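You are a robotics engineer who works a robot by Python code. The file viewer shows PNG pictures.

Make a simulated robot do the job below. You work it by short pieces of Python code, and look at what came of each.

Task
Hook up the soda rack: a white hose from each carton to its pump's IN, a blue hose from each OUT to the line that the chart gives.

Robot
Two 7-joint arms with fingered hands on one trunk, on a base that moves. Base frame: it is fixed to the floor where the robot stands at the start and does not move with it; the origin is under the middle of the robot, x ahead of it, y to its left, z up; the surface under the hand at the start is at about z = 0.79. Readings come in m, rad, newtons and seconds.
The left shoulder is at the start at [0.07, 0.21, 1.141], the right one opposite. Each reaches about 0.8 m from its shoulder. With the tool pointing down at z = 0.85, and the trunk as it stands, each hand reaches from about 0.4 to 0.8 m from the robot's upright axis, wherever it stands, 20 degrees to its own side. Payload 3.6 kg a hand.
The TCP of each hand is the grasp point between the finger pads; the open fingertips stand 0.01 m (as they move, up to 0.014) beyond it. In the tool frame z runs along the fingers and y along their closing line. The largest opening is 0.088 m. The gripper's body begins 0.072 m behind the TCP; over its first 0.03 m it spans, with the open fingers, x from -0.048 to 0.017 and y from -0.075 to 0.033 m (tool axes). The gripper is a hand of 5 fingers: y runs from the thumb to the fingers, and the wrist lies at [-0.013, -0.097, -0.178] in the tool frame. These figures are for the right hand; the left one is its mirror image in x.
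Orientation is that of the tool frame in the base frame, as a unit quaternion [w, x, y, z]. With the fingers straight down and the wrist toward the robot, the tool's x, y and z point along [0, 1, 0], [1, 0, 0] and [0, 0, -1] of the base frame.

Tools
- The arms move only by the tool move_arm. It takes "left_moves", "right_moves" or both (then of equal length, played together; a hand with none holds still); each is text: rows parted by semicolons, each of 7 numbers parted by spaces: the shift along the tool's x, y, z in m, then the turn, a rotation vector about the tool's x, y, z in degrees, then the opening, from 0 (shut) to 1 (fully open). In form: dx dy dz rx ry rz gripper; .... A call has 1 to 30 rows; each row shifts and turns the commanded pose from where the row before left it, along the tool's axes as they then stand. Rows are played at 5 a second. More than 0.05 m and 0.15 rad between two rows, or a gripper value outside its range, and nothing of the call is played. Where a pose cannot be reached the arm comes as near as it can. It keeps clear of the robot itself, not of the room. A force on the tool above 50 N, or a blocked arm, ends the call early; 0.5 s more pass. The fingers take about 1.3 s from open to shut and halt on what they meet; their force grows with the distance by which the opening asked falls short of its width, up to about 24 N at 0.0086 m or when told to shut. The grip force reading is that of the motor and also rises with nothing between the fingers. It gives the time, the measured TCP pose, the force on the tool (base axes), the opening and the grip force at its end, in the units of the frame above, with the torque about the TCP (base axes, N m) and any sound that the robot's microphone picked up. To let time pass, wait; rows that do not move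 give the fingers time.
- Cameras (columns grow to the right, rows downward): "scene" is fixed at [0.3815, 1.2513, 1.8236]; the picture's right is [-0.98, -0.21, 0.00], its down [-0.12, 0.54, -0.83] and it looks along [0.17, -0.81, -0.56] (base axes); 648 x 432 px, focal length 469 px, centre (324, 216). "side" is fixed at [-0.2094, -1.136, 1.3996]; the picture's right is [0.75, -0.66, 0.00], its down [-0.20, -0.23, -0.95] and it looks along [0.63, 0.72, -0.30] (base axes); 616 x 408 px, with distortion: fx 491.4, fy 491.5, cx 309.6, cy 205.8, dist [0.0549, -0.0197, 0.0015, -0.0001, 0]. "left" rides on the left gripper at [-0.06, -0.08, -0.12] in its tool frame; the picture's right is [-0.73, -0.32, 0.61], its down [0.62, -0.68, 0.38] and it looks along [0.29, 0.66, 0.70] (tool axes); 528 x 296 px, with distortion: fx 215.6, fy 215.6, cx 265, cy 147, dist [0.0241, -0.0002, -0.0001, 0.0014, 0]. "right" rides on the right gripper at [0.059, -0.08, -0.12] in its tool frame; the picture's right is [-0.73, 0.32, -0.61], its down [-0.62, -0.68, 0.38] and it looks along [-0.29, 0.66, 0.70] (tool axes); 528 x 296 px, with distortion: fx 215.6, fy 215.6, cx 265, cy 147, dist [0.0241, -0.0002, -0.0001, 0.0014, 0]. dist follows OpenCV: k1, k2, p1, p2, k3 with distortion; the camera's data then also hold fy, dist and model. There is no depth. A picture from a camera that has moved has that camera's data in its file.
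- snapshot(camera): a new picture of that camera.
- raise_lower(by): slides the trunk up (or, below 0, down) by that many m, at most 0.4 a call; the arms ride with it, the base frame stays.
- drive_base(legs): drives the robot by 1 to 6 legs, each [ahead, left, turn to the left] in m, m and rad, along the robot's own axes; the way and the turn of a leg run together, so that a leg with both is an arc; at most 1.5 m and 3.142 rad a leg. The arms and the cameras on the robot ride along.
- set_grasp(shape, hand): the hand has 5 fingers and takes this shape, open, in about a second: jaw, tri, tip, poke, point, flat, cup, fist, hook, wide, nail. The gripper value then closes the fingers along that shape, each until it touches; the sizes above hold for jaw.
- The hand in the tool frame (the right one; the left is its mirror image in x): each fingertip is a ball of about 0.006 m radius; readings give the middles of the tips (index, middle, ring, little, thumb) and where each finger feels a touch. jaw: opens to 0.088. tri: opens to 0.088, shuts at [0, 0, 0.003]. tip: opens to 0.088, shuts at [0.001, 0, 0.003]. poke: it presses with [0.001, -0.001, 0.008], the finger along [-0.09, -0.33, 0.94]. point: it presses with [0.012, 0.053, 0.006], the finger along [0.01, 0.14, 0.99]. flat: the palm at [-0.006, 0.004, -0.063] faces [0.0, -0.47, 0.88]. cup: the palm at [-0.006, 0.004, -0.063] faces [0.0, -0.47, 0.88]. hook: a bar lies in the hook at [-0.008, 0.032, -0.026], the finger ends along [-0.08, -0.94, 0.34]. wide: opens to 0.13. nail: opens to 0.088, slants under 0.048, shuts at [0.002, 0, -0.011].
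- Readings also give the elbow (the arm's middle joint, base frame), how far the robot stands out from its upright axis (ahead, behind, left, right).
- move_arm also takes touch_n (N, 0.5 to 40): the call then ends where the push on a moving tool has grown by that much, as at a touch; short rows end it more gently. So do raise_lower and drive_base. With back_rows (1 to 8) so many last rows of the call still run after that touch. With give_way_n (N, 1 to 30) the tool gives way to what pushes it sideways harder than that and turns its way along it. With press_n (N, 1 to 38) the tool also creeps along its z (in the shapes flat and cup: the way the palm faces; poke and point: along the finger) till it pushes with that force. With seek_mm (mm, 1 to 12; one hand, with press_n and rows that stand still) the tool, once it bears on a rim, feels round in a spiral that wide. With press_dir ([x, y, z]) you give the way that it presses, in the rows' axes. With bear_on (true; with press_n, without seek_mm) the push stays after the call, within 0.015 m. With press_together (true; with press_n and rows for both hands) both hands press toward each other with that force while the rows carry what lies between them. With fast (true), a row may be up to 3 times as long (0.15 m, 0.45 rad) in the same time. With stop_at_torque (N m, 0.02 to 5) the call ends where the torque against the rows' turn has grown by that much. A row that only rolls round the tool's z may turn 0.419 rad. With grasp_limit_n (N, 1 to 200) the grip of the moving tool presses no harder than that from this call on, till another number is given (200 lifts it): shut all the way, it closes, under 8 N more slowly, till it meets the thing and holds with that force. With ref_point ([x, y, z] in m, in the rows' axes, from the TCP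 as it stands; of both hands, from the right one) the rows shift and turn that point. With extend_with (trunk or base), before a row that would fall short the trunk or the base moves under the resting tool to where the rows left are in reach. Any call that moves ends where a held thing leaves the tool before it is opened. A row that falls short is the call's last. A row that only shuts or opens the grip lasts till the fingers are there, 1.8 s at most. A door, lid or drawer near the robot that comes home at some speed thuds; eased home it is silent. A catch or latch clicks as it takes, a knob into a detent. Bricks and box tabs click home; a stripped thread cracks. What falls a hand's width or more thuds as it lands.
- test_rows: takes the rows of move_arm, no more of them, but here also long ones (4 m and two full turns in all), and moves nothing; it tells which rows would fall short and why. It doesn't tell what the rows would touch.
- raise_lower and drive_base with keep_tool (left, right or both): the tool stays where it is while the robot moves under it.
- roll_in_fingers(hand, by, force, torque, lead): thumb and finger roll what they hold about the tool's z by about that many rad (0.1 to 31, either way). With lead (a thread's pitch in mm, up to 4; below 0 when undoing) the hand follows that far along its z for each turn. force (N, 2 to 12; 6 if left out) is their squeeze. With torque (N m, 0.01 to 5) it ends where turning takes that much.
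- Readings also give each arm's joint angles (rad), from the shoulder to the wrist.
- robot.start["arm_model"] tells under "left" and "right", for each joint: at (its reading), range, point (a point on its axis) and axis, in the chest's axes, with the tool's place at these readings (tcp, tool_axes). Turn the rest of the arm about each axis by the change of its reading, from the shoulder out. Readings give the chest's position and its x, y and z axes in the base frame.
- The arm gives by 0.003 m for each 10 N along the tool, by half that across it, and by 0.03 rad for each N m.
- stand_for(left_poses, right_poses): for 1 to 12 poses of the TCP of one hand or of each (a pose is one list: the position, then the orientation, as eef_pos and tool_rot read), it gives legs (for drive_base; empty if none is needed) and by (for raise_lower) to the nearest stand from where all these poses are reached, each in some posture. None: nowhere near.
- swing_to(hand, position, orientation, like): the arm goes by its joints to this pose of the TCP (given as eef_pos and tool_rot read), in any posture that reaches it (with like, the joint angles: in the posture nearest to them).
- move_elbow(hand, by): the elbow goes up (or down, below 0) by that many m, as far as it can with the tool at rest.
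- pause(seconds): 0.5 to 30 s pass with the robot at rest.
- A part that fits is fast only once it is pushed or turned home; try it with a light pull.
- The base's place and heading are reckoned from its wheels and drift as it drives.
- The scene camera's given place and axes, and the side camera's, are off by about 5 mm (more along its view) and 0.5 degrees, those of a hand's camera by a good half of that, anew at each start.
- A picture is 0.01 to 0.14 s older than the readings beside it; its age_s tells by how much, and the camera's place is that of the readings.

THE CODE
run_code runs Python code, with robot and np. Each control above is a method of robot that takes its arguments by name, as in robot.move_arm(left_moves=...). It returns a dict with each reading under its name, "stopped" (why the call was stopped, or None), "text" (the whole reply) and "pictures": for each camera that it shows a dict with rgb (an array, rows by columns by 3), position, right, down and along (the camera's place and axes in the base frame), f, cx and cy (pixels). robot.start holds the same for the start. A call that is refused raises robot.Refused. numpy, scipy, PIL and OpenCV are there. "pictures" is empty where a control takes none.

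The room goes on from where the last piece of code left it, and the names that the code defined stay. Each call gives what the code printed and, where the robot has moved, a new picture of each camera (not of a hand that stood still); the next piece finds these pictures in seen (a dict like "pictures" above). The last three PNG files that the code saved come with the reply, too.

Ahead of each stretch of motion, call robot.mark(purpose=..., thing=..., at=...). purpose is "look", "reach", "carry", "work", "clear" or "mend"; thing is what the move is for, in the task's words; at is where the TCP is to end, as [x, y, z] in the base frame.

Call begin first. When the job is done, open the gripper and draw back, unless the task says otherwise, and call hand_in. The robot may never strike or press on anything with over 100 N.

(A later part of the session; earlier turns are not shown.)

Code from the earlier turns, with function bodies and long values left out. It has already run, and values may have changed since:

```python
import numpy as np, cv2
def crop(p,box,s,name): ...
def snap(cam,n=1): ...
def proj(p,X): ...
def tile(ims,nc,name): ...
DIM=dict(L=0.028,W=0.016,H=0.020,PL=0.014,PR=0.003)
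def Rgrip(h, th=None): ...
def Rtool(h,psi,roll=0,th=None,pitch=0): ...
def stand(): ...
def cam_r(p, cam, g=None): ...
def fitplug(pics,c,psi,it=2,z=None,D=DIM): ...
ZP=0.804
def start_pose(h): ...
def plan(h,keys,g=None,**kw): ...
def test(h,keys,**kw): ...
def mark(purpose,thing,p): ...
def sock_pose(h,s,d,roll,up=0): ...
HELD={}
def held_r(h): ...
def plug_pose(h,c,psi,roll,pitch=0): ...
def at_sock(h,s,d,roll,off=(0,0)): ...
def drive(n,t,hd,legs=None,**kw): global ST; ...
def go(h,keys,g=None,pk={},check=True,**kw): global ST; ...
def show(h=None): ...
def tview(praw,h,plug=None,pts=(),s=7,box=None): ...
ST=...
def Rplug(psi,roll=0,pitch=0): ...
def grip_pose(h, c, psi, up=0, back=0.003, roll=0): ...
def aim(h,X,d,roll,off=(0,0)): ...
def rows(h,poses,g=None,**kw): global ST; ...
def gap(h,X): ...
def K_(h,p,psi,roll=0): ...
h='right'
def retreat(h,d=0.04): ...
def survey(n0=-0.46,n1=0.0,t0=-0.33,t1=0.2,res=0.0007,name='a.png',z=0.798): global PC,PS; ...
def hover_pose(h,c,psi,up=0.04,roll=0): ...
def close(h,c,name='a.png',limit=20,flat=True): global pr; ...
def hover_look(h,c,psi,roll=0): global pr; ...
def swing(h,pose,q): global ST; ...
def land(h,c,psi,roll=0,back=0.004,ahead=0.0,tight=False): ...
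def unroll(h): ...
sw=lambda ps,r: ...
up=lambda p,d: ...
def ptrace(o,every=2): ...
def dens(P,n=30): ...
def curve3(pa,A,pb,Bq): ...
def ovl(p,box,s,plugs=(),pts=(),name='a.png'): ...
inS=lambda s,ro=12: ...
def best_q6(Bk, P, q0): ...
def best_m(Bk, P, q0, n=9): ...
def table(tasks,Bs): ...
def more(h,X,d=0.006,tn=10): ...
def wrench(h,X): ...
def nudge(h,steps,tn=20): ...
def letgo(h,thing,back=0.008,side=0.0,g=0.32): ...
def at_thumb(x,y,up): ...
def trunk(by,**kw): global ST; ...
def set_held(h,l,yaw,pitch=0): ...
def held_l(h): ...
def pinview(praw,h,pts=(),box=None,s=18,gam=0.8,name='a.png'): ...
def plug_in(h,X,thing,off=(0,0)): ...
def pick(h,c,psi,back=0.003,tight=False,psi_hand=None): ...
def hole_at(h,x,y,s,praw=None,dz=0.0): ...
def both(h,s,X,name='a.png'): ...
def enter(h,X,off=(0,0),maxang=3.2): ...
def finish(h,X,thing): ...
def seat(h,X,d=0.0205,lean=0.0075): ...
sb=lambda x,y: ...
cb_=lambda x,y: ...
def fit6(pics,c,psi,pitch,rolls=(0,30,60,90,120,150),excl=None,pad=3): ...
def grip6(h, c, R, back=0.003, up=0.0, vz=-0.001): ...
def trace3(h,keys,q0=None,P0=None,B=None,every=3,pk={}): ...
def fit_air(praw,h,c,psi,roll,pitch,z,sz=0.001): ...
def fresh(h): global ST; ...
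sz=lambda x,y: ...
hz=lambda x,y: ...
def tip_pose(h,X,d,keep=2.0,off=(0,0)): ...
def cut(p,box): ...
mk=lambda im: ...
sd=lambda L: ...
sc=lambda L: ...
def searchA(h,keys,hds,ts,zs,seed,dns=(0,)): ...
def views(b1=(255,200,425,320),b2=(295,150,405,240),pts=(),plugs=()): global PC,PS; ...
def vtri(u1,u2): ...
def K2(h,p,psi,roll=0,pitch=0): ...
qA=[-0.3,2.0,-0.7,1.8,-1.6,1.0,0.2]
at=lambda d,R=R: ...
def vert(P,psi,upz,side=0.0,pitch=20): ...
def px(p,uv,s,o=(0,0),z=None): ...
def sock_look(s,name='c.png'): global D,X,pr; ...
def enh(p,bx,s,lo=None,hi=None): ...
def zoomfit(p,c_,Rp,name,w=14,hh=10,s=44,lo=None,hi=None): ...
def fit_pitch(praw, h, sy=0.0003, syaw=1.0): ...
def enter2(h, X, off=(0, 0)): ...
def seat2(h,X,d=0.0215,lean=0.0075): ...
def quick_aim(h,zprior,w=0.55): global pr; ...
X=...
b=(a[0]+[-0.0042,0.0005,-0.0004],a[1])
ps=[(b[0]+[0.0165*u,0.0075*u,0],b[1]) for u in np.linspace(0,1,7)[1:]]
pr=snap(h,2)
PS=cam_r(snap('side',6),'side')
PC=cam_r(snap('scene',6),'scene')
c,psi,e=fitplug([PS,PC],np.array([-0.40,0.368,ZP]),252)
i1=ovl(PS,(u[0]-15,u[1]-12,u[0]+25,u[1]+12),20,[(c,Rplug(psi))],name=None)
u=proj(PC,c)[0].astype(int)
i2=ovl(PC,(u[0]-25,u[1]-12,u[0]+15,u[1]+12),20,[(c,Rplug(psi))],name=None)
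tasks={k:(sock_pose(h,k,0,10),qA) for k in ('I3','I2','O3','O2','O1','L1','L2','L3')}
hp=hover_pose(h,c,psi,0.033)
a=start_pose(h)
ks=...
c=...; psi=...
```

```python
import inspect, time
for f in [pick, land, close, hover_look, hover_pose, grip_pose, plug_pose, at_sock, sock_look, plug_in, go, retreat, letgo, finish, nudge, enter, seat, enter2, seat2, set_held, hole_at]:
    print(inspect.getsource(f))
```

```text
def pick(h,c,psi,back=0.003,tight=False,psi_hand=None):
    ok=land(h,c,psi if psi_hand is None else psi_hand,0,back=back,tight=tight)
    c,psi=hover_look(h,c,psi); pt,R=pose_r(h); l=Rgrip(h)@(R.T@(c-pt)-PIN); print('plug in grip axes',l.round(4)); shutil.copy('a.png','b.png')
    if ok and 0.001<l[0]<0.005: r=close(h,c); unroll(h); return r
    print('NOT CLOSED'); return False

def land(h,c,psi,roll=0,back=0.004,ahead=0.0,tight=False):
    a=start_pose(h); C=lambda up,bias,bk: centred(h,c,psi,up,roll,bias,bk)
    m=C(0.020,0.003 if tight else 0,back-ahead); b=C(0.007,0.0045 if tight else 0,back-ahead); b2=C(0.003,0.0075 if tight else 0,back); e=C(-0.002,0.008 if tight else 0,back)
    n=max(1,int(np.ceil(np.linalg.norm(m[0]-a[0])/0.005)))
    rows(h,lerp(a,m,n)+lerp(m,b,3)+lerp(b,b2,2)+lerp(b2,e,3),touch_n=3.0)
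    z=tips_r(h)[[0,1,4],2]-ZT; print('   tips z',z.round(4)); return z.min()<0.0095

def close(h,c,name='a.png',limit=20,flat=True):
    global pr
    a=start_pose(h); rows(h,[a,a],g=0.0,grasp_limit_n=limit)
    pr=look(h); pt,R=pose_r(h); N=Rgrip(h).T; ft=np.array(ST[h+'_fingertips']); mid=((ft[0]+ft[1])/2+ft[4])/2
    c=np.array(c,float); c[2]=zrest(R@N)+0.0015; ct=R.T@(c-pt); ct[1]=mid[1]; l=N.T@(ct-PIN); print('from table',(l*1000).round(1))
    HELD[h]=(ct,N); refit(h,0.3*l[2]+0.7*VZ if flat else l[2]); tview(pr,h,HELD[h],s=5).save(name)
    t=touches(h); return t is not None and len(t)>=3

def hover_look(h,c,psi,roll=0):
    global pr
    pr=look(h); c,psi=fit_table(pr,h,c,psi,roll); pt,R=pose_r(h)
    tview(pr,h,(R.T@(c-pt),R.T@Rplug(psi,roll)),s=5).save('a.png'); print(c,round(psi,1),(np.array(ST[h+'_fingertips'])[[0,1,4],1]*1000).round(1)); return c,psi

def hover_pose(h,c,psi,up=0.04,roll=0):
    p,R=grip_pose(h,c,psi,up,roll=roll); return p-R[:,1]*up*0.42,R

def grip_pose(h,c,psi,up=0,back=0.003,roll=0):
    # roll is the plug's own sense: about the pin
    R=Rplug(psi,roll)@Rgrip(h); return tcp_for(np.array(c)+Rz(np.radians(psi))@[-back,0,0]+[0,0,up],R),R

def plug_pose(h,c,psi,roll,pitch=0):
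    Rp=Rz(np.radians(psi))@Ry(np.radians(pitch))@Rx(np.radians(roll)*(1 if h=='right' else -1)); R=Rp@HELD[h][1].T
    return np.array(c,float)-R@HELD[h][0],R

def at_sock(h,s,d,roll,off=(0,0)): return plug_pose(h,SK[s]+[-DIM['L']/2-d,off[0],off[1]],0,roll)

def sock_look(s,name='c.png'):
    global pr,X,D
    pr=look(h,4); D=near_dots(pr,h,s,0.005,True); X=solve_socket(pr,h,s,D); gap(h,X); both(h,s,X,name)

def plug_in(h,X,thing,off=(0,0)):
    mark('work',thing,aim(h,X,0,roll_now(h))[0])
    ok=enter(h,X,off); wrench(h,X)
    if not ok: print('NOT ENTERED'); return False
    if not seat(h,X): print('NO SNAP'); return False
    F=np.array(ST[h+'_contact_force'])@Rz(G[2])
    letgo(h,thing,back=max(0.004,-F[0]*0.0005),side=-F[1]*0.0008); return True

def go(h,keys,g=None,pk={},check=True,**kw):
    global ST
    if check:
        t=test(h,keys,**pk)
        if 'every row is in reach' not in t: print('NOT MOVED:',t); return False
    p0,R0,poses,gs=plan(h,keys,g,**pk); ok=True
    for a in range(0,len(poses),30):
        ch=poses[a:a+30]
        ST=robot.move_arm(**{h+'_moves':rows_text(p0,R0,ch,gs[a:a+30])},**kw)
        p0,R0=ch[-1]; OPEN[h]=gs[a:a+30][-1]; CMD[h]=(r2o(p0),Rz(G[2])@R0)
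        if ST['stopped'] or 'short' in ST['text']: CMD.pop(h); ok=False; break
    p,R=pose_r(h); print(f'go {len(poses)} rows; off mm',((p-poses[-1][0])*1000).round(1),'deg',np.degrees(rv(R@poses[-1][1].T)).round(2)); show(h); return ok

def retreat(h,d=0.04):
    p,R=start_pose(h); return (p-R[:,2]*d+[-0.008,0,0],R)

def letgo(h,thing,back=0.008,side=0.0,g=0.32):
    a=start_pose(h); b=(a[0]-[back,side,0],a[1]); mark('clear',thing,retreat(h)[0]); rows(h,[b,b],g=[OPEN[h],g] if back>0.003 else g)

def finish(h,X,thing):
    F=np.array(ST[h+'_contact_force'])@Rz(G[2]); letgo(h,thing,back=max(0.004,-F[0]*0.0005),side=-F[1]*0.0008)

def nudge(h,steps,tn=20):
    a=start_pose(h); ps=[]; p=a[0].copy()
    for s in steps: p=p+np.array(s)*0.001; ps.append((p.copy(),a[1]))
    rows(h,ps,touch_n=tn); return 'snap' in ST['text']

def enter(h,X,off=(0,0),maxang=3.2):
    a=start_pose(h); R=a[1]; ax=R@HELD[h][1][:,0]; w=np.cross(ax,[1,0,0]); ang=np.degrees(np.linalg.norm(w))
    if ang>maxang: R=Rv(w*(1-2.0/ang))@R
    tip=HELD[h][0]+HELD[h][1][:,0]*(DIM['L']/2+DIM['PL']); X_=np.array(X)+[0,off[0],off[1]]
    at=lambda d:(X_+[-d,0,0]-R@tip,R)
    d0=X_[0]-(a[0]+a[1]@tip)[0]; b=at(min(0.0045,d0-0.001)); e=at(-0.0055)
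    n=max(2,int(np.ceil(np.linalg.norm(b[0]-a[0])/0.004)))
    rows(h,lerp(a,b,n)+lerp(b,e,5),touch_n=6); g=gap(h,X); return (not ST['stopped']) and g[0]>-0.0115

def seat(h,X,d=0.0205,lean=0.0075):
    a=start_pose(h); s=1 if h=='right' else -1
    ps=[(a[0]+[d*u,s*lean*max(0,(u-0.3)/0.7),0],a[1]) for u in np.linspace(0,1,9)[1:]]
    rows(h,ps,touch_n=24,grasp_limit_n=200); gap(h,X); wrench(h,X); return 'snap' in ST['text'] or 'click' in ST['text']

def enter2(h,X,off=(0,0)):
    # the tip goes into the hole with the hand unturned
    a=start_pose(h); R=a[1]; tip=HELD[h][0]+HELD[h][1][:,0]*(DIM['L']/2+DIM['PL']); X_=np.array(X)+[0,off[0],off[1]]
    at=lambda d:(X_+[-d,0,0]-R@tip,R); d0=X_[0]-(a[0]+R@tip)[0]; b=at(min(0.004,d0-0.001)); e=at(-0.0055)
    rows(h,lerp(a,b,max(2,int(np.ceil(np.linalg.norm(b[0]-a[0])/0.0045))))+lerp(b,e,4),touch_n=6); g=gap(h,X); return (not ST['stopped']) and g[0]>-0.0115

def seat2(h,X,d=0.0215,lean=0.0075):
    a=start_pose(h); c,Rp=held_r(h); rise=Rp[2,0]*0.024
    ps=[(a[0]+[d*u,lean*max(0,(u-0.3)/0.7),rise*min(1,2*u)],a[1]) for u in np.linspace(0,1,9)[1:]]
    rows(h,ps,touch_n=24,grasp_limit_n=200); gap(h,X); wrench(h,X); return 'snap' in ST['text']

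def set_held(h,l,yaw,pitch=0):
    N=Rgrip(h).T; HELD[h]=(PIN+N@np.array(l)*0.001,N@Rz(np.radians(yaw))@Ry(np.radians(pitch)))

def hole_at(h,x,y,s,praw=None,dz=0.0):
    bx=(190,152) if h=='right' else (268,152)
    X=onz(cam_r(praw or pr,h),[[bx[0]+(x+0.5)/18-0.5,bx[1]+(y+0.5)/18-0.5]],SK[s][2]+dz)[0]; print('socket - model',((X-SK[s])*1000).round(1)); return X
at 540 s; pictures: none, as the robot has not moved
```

```python
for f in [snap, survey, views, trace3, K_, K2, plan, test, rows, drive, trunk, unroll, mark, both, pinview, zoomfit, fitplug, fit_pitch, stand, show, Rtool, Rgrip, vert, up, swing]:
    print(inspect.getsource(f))
from PIL import Image
a=robot.snapshot('scene'); b=robot.snapshot('side')
print(a.keys())
```

```text
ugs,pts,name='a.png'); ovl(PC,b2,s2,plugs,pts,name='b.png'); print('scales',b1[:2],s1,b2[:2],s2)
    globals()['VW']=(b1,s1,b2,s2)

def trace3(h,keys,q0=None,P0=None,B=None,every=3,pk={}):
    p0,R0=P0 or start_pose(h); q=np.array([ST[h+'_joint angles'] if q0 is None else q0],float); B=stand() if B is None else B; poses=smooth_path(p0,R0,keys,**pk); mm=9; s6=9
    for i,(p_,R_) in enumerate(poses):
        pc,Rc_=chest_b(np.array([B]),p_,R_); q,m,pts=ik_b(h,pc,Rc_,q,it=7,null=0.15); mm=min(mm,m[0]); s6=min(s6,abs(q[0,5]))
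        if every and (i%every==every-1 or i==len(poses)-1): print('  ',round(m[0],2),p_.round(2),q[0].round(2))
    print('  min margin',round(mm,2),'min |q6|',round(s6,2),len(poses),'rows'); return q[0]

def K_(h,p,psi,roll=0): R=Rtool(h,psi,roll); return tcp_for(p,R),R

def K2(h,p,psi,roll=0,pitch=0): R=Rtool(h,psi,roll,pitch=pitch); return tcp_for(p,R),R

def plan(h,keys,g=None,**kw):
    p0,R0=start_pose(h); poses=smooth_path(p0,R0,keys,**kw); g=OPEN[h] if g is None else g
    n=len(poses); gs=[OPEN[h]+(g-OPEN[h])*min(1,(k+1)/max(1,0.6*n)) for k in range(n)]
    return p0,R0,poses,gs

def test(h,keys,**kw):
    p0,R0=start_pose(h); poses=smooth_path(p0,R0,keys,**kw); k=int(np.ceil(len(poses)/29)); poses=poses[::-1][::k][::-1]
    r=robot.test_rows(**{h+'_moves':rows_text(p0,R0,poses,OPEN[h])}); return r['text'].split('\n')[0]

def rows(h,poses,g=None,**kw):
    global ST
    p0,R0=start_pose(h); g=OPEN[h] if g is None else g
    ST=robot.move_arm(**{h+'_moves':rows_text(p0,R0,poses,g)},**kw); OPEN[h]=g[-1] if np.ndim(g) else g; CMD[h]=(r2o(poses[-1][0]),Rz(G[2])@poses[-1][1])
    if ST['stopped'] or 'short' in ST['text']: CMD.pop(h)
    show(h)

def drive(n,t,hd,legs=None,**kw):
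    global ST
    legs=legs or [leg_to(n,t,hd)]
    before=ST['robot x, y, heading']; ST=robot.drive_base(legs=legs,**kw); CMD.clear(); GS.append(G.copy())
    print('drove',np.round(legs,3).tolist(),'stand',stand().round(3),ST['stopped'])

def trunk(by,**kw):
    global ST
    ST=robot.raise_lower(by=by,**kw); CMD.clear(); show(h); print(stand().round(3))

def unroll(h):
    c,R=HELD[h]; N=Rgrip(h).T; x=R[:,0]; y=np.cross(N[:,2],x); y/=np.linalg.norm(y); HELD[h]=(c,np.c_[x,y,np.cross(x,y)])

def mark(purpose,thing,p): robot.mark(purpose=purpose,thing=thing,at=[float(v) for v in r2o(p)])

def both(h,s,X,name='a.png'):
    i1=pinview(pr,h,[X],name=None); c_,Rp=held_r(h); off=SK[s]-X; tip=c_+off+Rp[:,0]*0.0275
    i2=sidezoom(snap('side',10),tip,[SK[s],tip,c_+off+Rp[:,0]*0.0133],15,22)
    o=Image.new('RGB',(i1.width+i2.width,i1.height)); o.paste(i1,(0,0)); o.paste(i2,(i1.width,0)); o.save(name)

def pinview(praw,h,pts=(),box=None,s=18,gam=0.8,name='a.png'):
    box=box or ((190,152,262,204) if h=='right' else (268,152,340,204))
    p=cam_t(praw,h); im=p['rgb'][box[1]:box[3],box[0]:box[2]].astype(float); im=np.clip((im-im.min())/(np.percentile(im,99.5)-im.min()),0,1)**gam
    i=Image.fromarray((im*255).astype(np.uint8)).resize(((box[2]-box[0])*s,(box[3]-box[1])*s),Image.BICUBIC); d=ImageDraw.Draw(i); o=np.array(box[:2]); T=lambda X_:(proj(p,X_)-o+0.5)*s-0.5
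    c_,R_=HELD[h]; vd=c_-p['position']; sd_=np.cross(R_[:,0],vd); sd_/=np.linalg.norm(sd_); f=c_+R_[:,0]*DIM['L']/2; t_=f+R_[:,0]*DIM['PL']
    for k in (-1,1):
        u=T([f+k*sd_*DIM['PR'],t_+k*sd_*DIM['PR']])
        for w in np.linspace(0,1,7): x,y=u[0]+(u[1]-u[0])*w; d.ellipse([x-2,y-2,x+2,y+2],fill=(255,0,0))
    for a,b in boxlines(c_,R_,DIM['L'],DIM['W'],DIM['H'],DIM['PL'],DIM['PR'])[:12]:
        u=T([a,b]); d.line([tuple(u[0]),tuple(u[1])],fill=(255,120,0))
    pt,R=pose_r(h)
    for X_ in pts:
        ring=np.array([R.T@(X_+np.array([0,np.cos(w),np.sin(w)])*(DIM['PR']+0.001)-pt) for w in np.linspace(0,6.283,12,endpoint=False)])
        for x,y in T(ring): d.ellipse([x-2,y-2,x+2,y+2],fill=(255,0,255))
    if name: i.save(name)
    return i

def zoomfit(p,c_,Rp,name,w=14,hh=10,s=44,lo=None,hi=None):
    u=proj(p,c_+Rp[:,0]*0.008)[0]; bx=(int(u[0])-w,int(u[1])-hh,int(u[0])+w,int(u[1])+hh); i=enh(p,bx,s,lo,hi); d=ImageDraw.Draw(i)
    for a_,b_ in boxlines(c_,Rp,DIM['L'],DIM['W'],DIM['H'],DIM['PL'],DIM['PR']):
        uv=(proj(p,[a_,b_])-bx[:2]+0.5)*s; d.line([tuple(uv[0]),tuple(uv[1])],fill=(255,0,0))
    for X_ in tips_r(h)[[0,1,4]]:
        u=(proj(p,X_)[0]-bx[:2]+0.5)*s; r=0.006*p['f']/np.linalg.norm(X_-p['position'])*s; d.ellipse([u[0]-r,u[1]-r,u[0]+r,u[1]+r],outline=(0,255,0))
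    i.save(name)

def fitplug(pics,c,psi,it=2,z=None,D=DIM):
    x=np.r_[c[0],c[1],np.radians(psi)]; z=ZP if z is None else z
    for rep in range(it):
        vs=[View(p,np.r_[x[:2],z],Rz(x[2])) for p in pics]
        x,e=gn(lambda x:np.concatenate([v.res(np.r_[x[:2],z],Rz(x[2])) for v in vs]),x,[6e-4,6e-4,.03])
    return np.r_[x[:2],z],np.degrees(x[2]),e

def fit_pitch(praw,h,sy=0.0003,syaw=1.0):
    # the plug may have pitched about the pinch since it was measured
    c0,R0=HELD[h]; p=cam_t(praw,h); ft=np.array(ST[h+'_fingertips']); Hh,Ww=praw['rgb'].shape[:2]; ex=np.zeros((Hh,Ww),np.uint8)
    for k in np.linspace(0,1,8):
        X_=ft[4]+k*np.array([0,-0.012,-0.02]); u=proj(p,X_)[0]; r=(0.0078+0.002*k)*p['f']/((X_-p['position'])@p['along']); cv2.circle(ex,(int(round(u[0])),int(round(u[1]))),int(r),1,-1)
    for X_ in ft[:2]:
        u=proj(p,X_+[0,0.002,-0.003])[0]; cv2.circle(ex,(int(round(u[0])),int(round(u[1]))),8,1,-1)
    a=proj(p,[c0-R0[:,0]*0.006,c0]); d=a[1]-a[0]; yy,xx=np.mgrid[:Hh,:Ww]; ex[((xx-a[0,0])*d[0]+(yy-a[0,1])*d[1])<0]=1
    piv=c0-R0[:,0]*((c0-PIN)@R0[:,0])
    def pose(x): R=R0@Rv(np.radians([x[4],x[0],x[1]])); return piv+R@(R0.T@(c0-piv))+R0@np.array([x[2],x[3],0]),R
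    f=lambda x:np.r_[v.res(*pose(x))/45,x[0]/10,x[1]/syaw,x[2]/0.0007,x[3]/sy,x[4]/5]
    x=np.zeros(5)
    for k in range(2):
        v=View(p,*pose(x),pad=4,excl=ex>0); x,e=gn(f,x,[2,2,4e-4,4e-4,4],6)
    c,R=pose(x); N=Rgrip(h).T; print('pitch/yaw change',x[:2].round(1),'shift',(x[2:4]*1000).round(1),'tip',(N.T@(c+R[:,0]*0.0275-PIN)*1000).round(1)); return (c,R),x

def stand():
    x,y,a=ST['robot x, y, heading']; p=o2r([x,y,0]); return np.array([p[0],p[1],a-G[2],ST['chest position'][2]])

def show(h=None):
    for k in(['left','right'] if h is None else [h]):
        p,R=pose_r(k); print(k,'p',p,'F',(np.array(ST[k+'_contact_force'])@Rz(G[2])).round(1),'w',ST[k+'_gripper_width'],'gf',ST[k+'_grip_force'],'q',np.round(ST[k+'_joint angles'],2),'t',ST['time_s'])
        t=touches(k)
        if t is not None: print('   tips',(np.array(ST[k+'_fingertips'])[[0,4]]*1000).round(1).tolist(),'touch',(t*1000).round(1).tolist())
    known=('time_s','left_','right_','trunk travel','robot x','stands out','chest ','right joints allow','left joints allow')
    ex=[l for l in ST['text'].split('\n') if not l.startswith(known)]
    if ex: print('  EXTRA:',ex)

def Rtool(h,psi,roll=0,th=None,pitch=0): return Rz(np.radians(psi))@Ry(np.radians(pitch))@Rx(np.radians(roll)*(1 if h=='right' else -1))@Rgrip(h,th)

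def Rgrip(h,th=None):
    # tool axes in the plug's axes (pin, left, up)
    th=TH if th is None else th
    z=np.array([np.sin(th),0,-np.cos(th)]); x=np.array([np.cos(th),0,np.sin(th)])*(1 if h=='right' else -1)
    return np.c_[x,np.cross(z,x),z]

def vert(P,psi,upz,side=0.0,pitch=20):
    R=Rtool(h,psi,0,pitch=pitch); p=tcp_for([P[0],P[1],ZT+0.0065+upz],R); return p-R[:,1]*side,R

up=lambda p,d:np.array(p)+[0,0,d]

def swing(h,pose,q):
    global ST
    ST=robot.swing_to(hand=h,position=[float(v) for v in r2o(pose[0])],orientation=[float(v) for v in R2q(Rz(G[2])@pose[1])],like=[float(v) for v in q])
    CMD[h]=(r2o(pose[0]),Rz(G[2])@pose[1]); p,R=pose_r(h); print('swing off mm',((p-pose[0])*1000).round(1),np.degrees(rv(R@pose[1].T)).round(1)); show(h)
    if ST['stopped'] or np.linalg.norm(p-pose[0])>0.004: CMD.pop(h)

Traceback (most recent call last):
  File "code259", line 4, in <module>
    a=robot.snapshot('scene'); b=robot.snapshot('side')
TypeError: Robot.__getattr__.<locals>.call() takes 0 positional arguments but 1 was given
at 540 s; pictures: none, as the robot has not moved
```

```python
PS=snap('scene',6); PC=snap('side',6)
Image.fromarray(PS['rgb'].astype(np.uint8)).resize((1296,864),Image.BICUBIC).save('a.png')
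Image.fromarray(PC['rgb'].astype(np.uint8)).resize((1232,816),Image.BICUBIC).save('b.png')
show()
```

```text
left p [-0.632   0.6652  1.3177] F [-0.6  0.5 -0.4] w 0.088 gf 0.0 q [ 2.86  0.37 -1.99  1.63  2.16 -1.41  1.08] t 540.0
right p [-0.383   0.3678  0.8325] F [ 0.4 -0.1  1. ] w 0.0287 gf 0.1 q [-0.58  1.94 -0.25  2.12 -0.64  0.83  1.62] t 540.0
at 540 s; pictures: a.png, b.png
```

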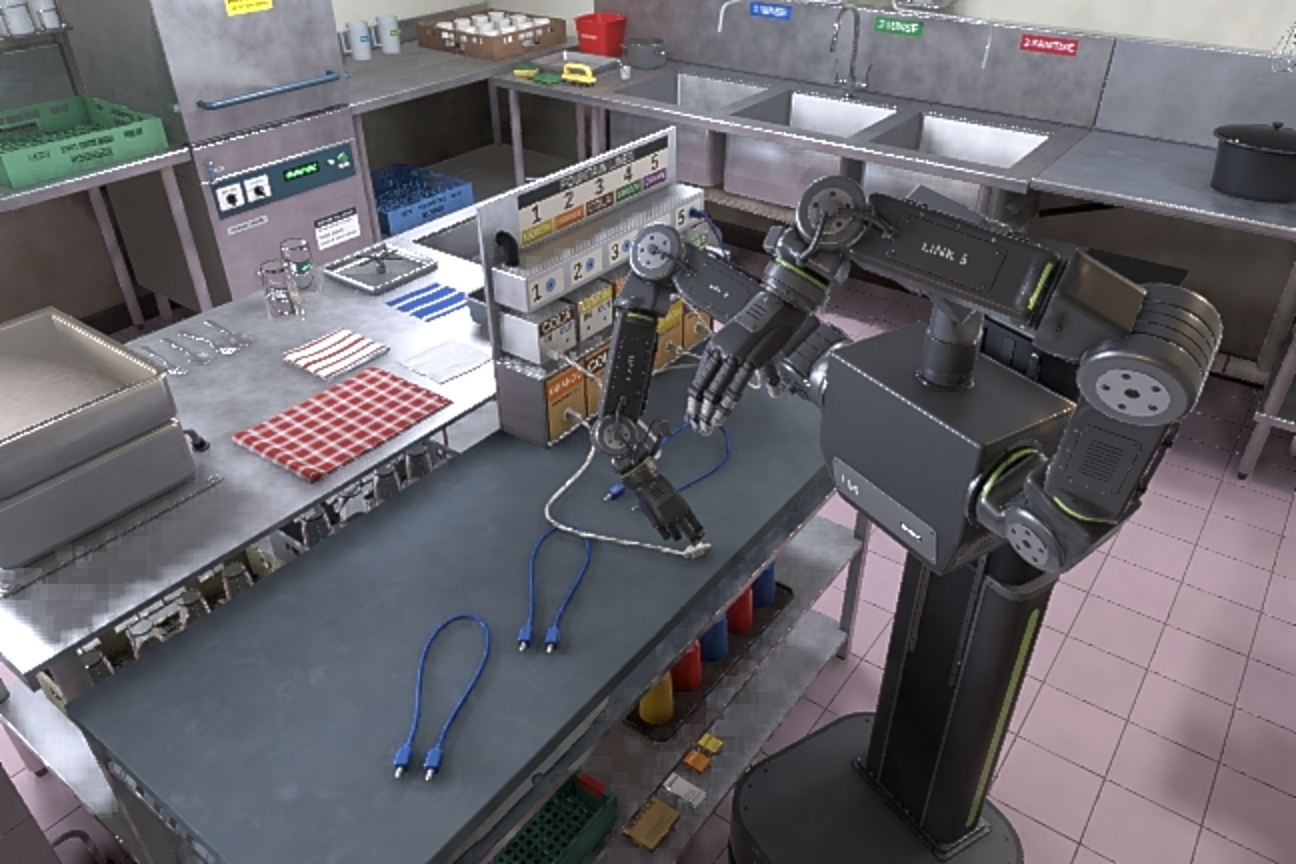

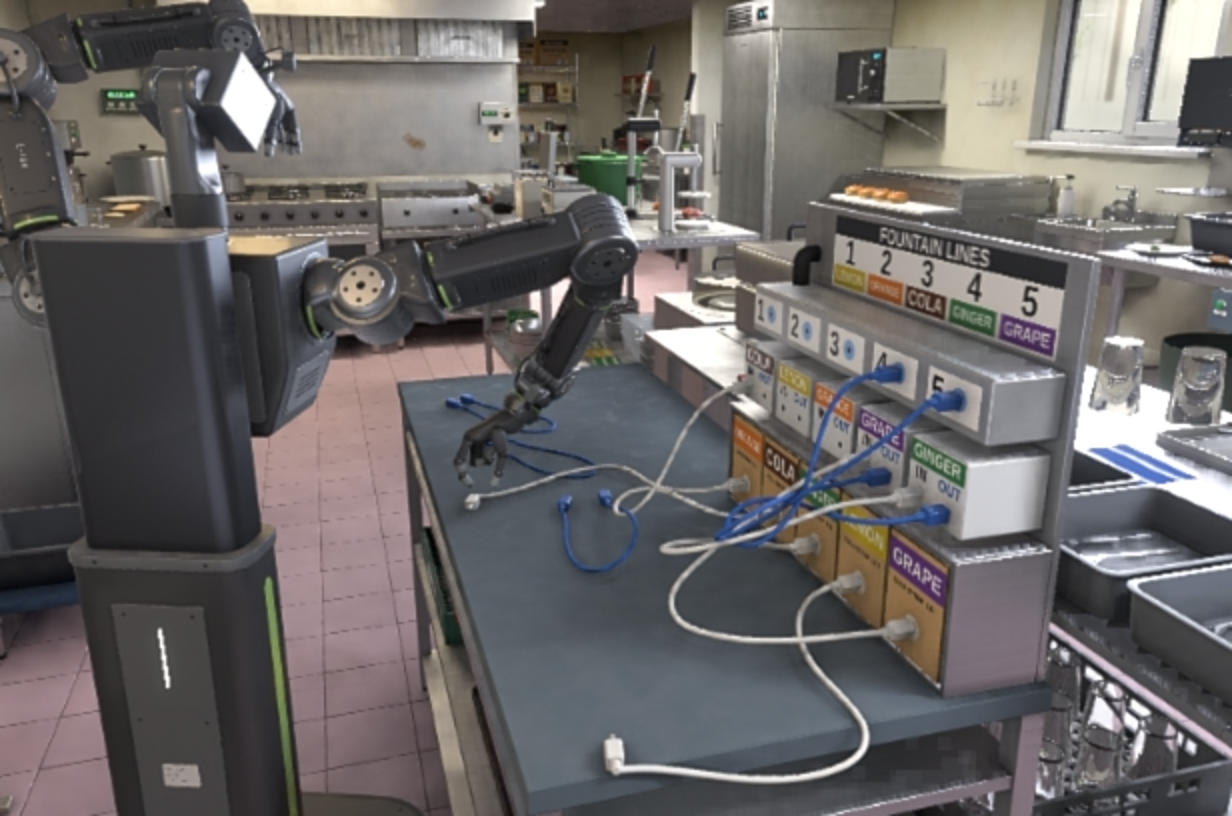

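```python
print(c,psi,h,DIM)
r=pick(h,c,psi); print(r)
```

```text
[-0.3976  0.3696  0.798 ] 245.82238488337487 right {'L': 0.0265, 'W': 0.016, 'H': 0.014, 'PL': 0.0143, 'PR': 0.0038}
right p [-0.3973  0.3739  0.8031] F [-0.2 -0.8  1.8] w 0.0286 gf 0.1 q [-0.87  1.94 -0.02  2.09 -0.68  0.77  1.64] t 543.0
   tips [[6.9, 19.2, 2.5], [-0.2, -19.6, 2.6]] touch [[-10.8, 17.7, 10.5]]
  EXTRA: ["stopped in row 12 (right hand): the force on the tool changed by as much as was asked; the commanded pose now lies on the row's line, as far along as the tool got"]
   tips z [0.0129 0.0058 0.0096]
table fit shift mm [-0.7 -0.1  0. ] psi 246.0 e 18.1
[-0.3983  0.3694  0.798 ] 246.0 [ 19.2  19.5 -19.6]
plug in grip axes [ 0.0032  0.0005 -0.0027]
right p [-0.3971  0.3739  0.8031] F [ 0.3 -0.2  0.9] w 0.0126 gf 13.6 q [-0.87  1.94 -0.02  2.09 -0.68  0.77  1.64] t 544.8
   tips [[8.1, 12.4, 3.1], [-0.4, -12.5, 1.4]] touch [[8.7, 8.1, 3.6], [-8.3, 7.4, 4.7], [-0.1, -9.0, 2.7]]
from table [ 3.2  0.1 -1.1]
held: centre [ 3.6  0.7 -1. ] tip [31.1  0.6 -1.1] roll/pitch/yaw [-6.7  0.  -0.1] change [ 0.3  0.5 -0.  -6.7  0.  -0.1] e 19.9
True
at 545 s; pictures: scene, right, side, b.png, a.png
```

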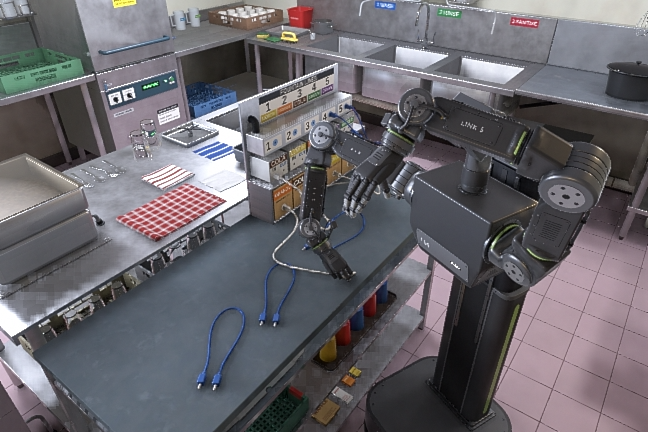

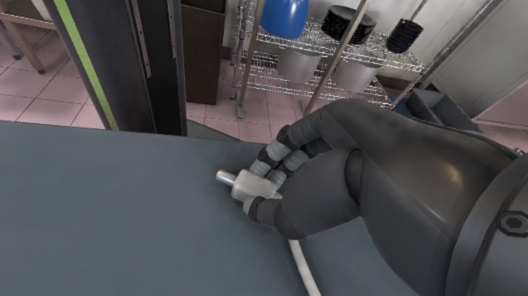

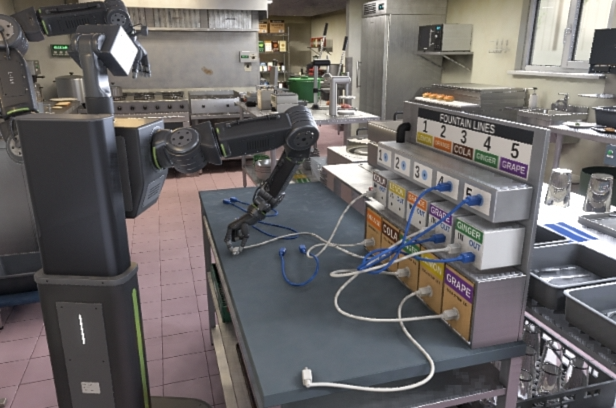

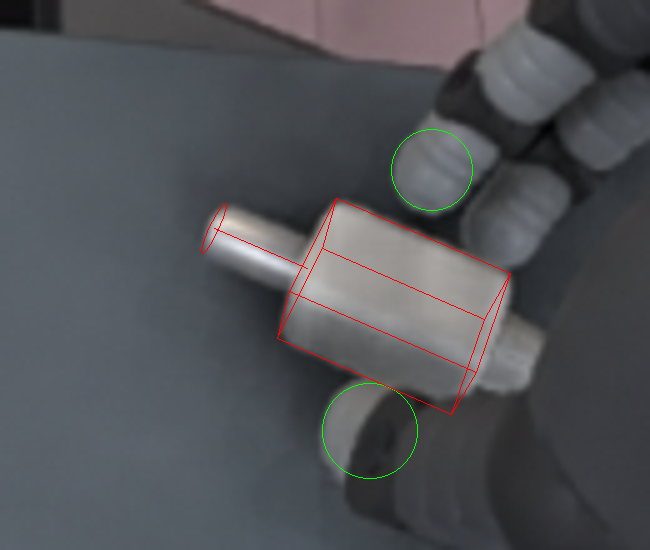

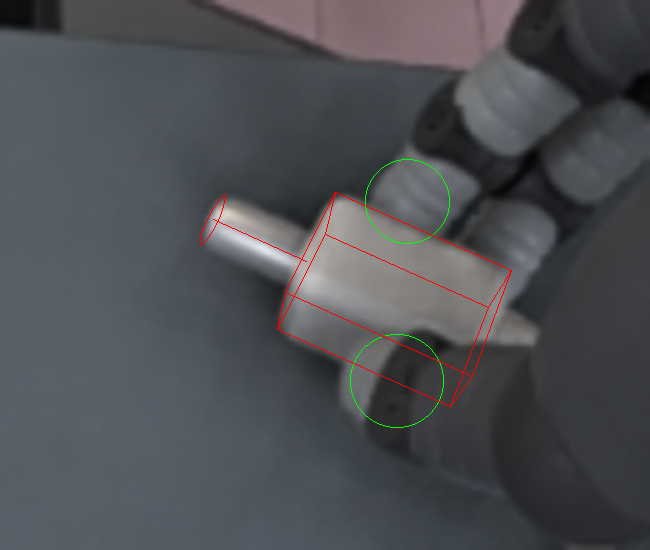

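```python
keys=[plug_pose(h,[-0.395,0.366,0.84],250,0),plug_pose(h,[-0.36,0.29,0.95],290,5),plug_pose(h,[-0.27,0.13,1.02],335,10),plug_pose(h,[-0.13,0.035,1.005],358,10),at_sock(h,'I3',0.024,10)]
trace3(h,keys,every=4)
t=test(h,keys); print(t)
if 'every row is in reach' in t:
    mark('carry','white hose of the ORANGE carton',keys[-1][0])
    if go(h,keys,check=False): sock_look('I3')
```

```text
0.25 [-0.38  0.33  0.9 ] [-0.38  2.09 -0.29  2.26 -0.75  1.06  1.54]
   0.02 [-0.35  0.26  0.97] [ 0.    2.37 -0.55  2.49 -0.9   1.25  1.16]
   -0.38 [-0.29  0.16  1.01] [ 0.59  2.57 -1.1   2.51 -1.4   1.41  0.49]
   -0.93 [-0.17  0.06  1.01] [ 0.83  2.57 -1.48  2.28 -1.81  1.17 -0.31]
   0.18 [-0.03  0.02  0.99] [ 0.71  2.39 -1.54  1.67 -1.69  0.91 -0.66]
  min margin -1.01 min |q6| 0.83 20 rows
right hand would fall short: row 9, 10, 11, 12, 13, 14, 15, 16, 17 (row 9: joint 4 at its end (1 is at the shoulder); short by 0.028 m and 0.122 rad; another posture of the arm reaches the last pose; with extend_with the robot looks for a place from which the rows are in reach)
at 545 s; pictures: scene, side
```

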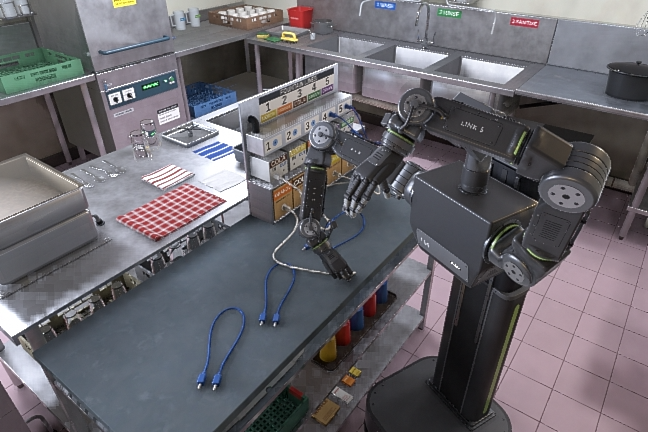

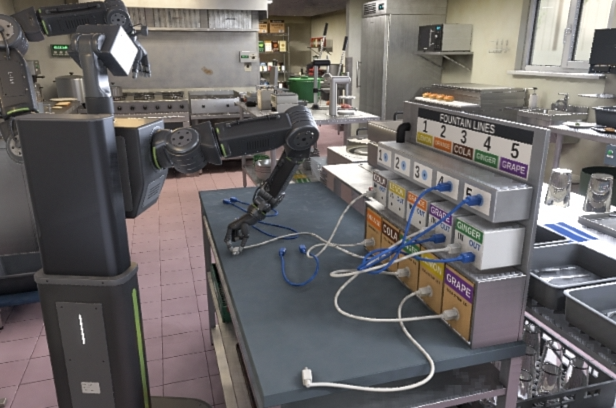

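```python
keys=[plug_pose(h,[-0.392,0.368,0.835],249,0),plug_pose(h,[-0.31,0.33,0.93],280,5),plug_pose(h,[-0.20,0.22,0.995],320,10),plug_pose(h,[-0.125,0.08,1.0],350,10),at_sock(h,'I3',0.024,10)]
trace3(h,keys,every=2)
t=test(h,keys); print(t)
if 'every row is in reach' in t:
    mark('carry','white hose of the ORANGE carton',keys[-1][0])
    if go(h,keys,check=False): sock_look('I3')
```

```text
0.4 [-0.38  0.37  0.85] [-0.6   1.98 -0.15  2.12 -0.7   0.96  1.62]
   0.25 [-0.34  0.35  0.9 ] [-0.4   2.09 -0.25  2.12 -0.72  1.16  1.46]
   0.14 [-0.3   0.32  0.94] [-0.26  2.24 -0.37  2.14 -0.75  1.28  1.21]
   0.12 [-0.26  0.28  0.96] [-0.12  2.37 -0.56  2.19 -0.88  1.29  0.91]
   0.09 [-0.22  0.24  0.99] [ 0.04  2.47 -0.75  2.23 -1.06  1.27  0.63]
   0.03 [-0.18  0.18  1.  ] [ 0.23  2.54 -1.01  2.25 -1.32  1.19  0.32]
   -0.11 [-0.15  0.11  1.  ] [ 0.42  2.57 -1.3   2.19 -1.58  1.05 -0.04]
   0.05 [-0.09  0.06  1.  ] [ 0.51  2.52 -1.47  1.95 -1.65  0.88 -0.38]
   0.18 [-0.03  0.02  0.99] [ 0.54  2.39 -1.54  1.67 -1.58  0.78 -0.65]
  min margin -0.11 min |q6| 0.78 18 rows
every row is in reach
go 18 rows; off mm [1.4 3.4 1. ] deg [ 0.22 -0.15  0.06]
right p [-0.0278  0.027   0.988 ] F [ 0.2 -0.  -0.2] w 0.0121 gf 13.6 q [ 0.75  2.39 -1.53  1.67 -1.71  0.94 -0.67] t 549.1
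   tips [[6.1, 11.2, 2.9], [-2.1, -13.3, 2.5]] touch [[6.7, 7.1, 3.4], [-8.0, 7.8, 3.0], [-1.7, -9.1, 2.1]]
{'O2': ([-1.4, -2.4], 0.6), 'I3': ([-2.2, -2.6], 0.4), 'O3': ([-3.5, -2.6], 0.5)}
socket - model mm [-0.6 -1.3 -0.2] res [-0.1  0.3  0.2 -0.5 -0.4  0.5]
body front - socket mm [-22.5   3.4   0.2] axis [1.    0.001 0.003]
at 549 s; pictures: scene, right, side, c.png
```

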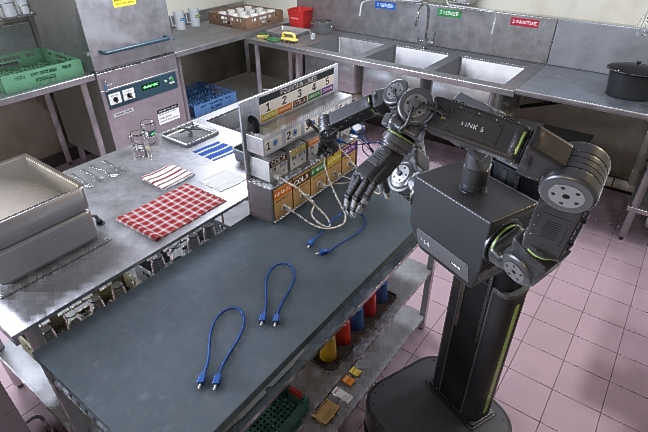

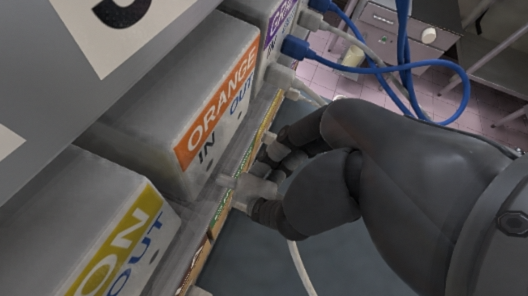

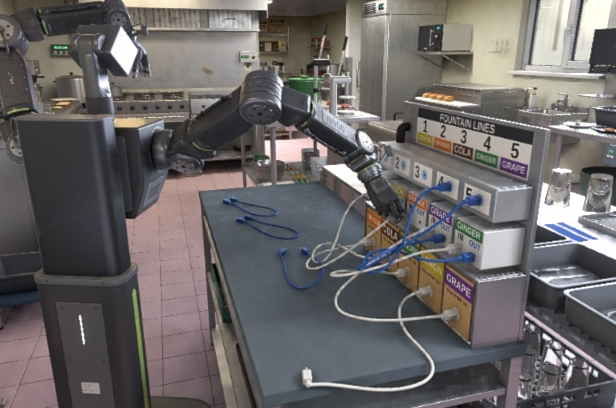

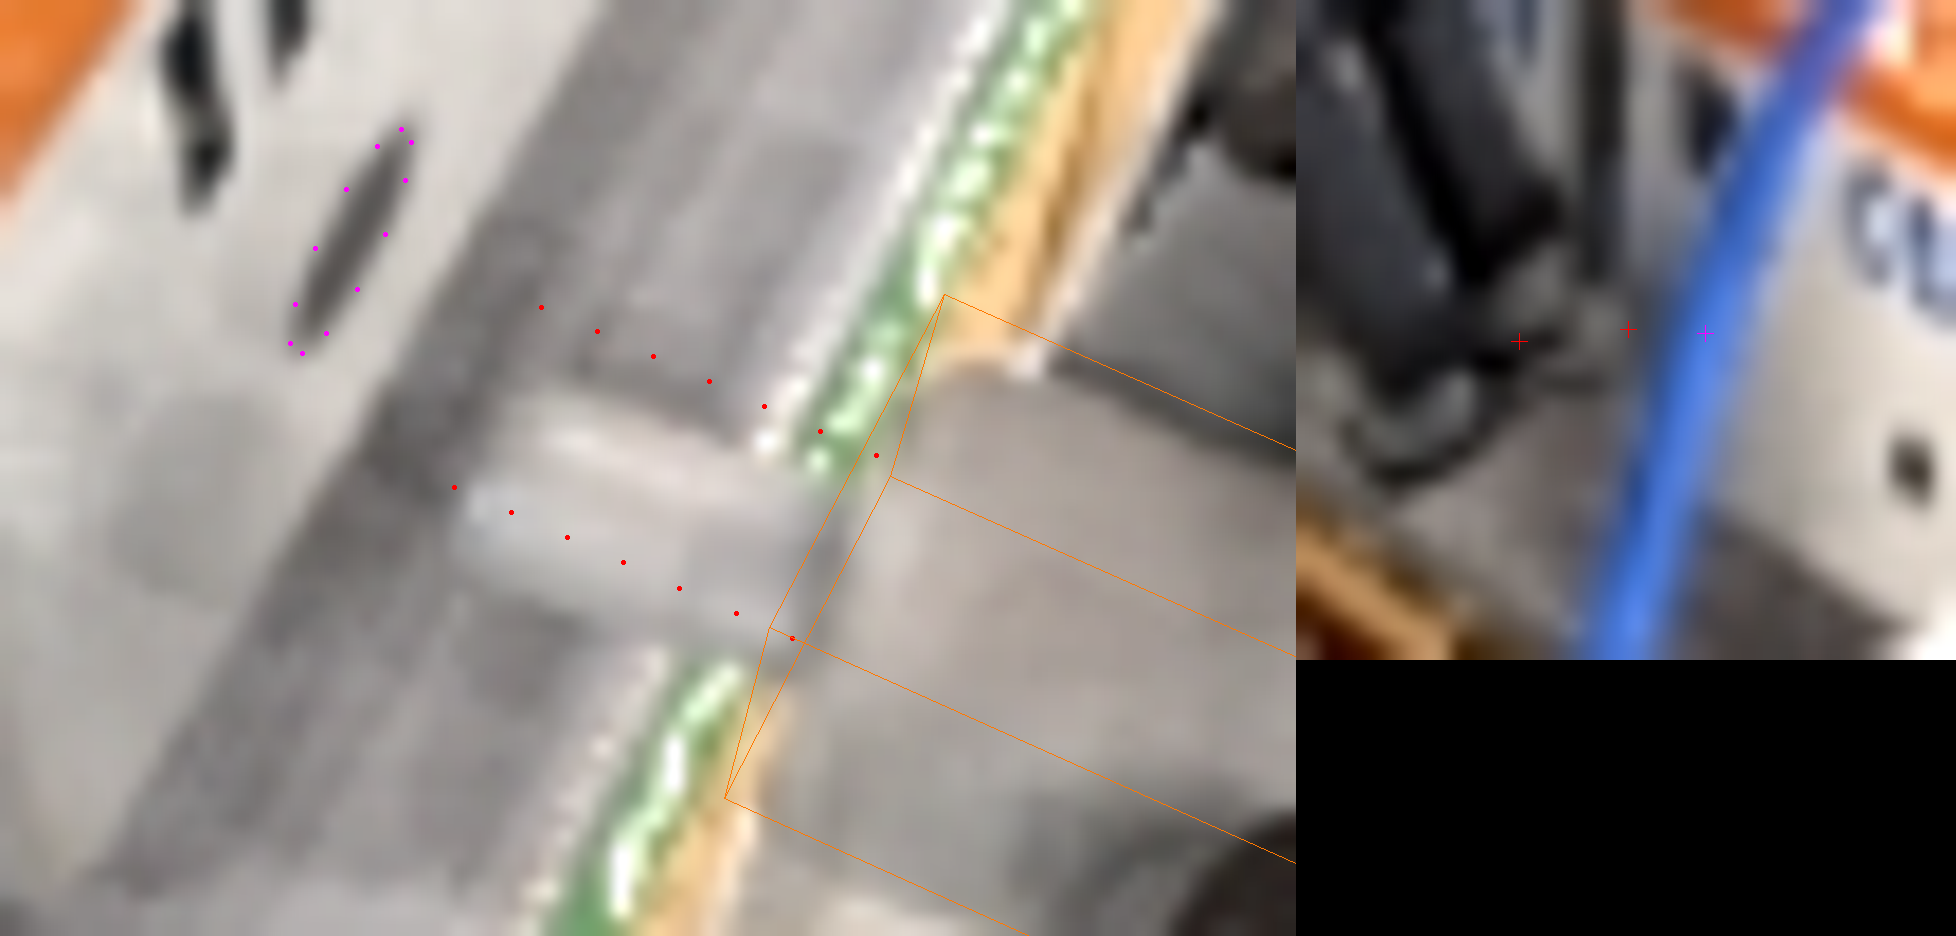

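```python
H0=HELD[h]
Hn,x=fit_pitch(pr,h,sy=0.001,syaw=2.0)
HELD[h]=Hn; pinview(pr,h,[X],name='a.png'); tview(pr,h,HELD[h],s=9).save('b.png')
c_,Rp=held_r(h); print(c_,Rp[:,0]); 
PC=cam_r(snap('scene',8),'scene'); PS=cam_r(snap('side',8),'side')
zoomfit(PS,c_,Rp,'c.png')
```

```text
pitch/yaw change [15.4  0.4] shift [-0.2 -2.4] tip [29.7 -1.1 -9.3]
[-0.0238  0.0249  0.982 ] [ 0.9647  0.0682 -0.2544]
at 549 s; pictures: a.png, b.png, c.png
```

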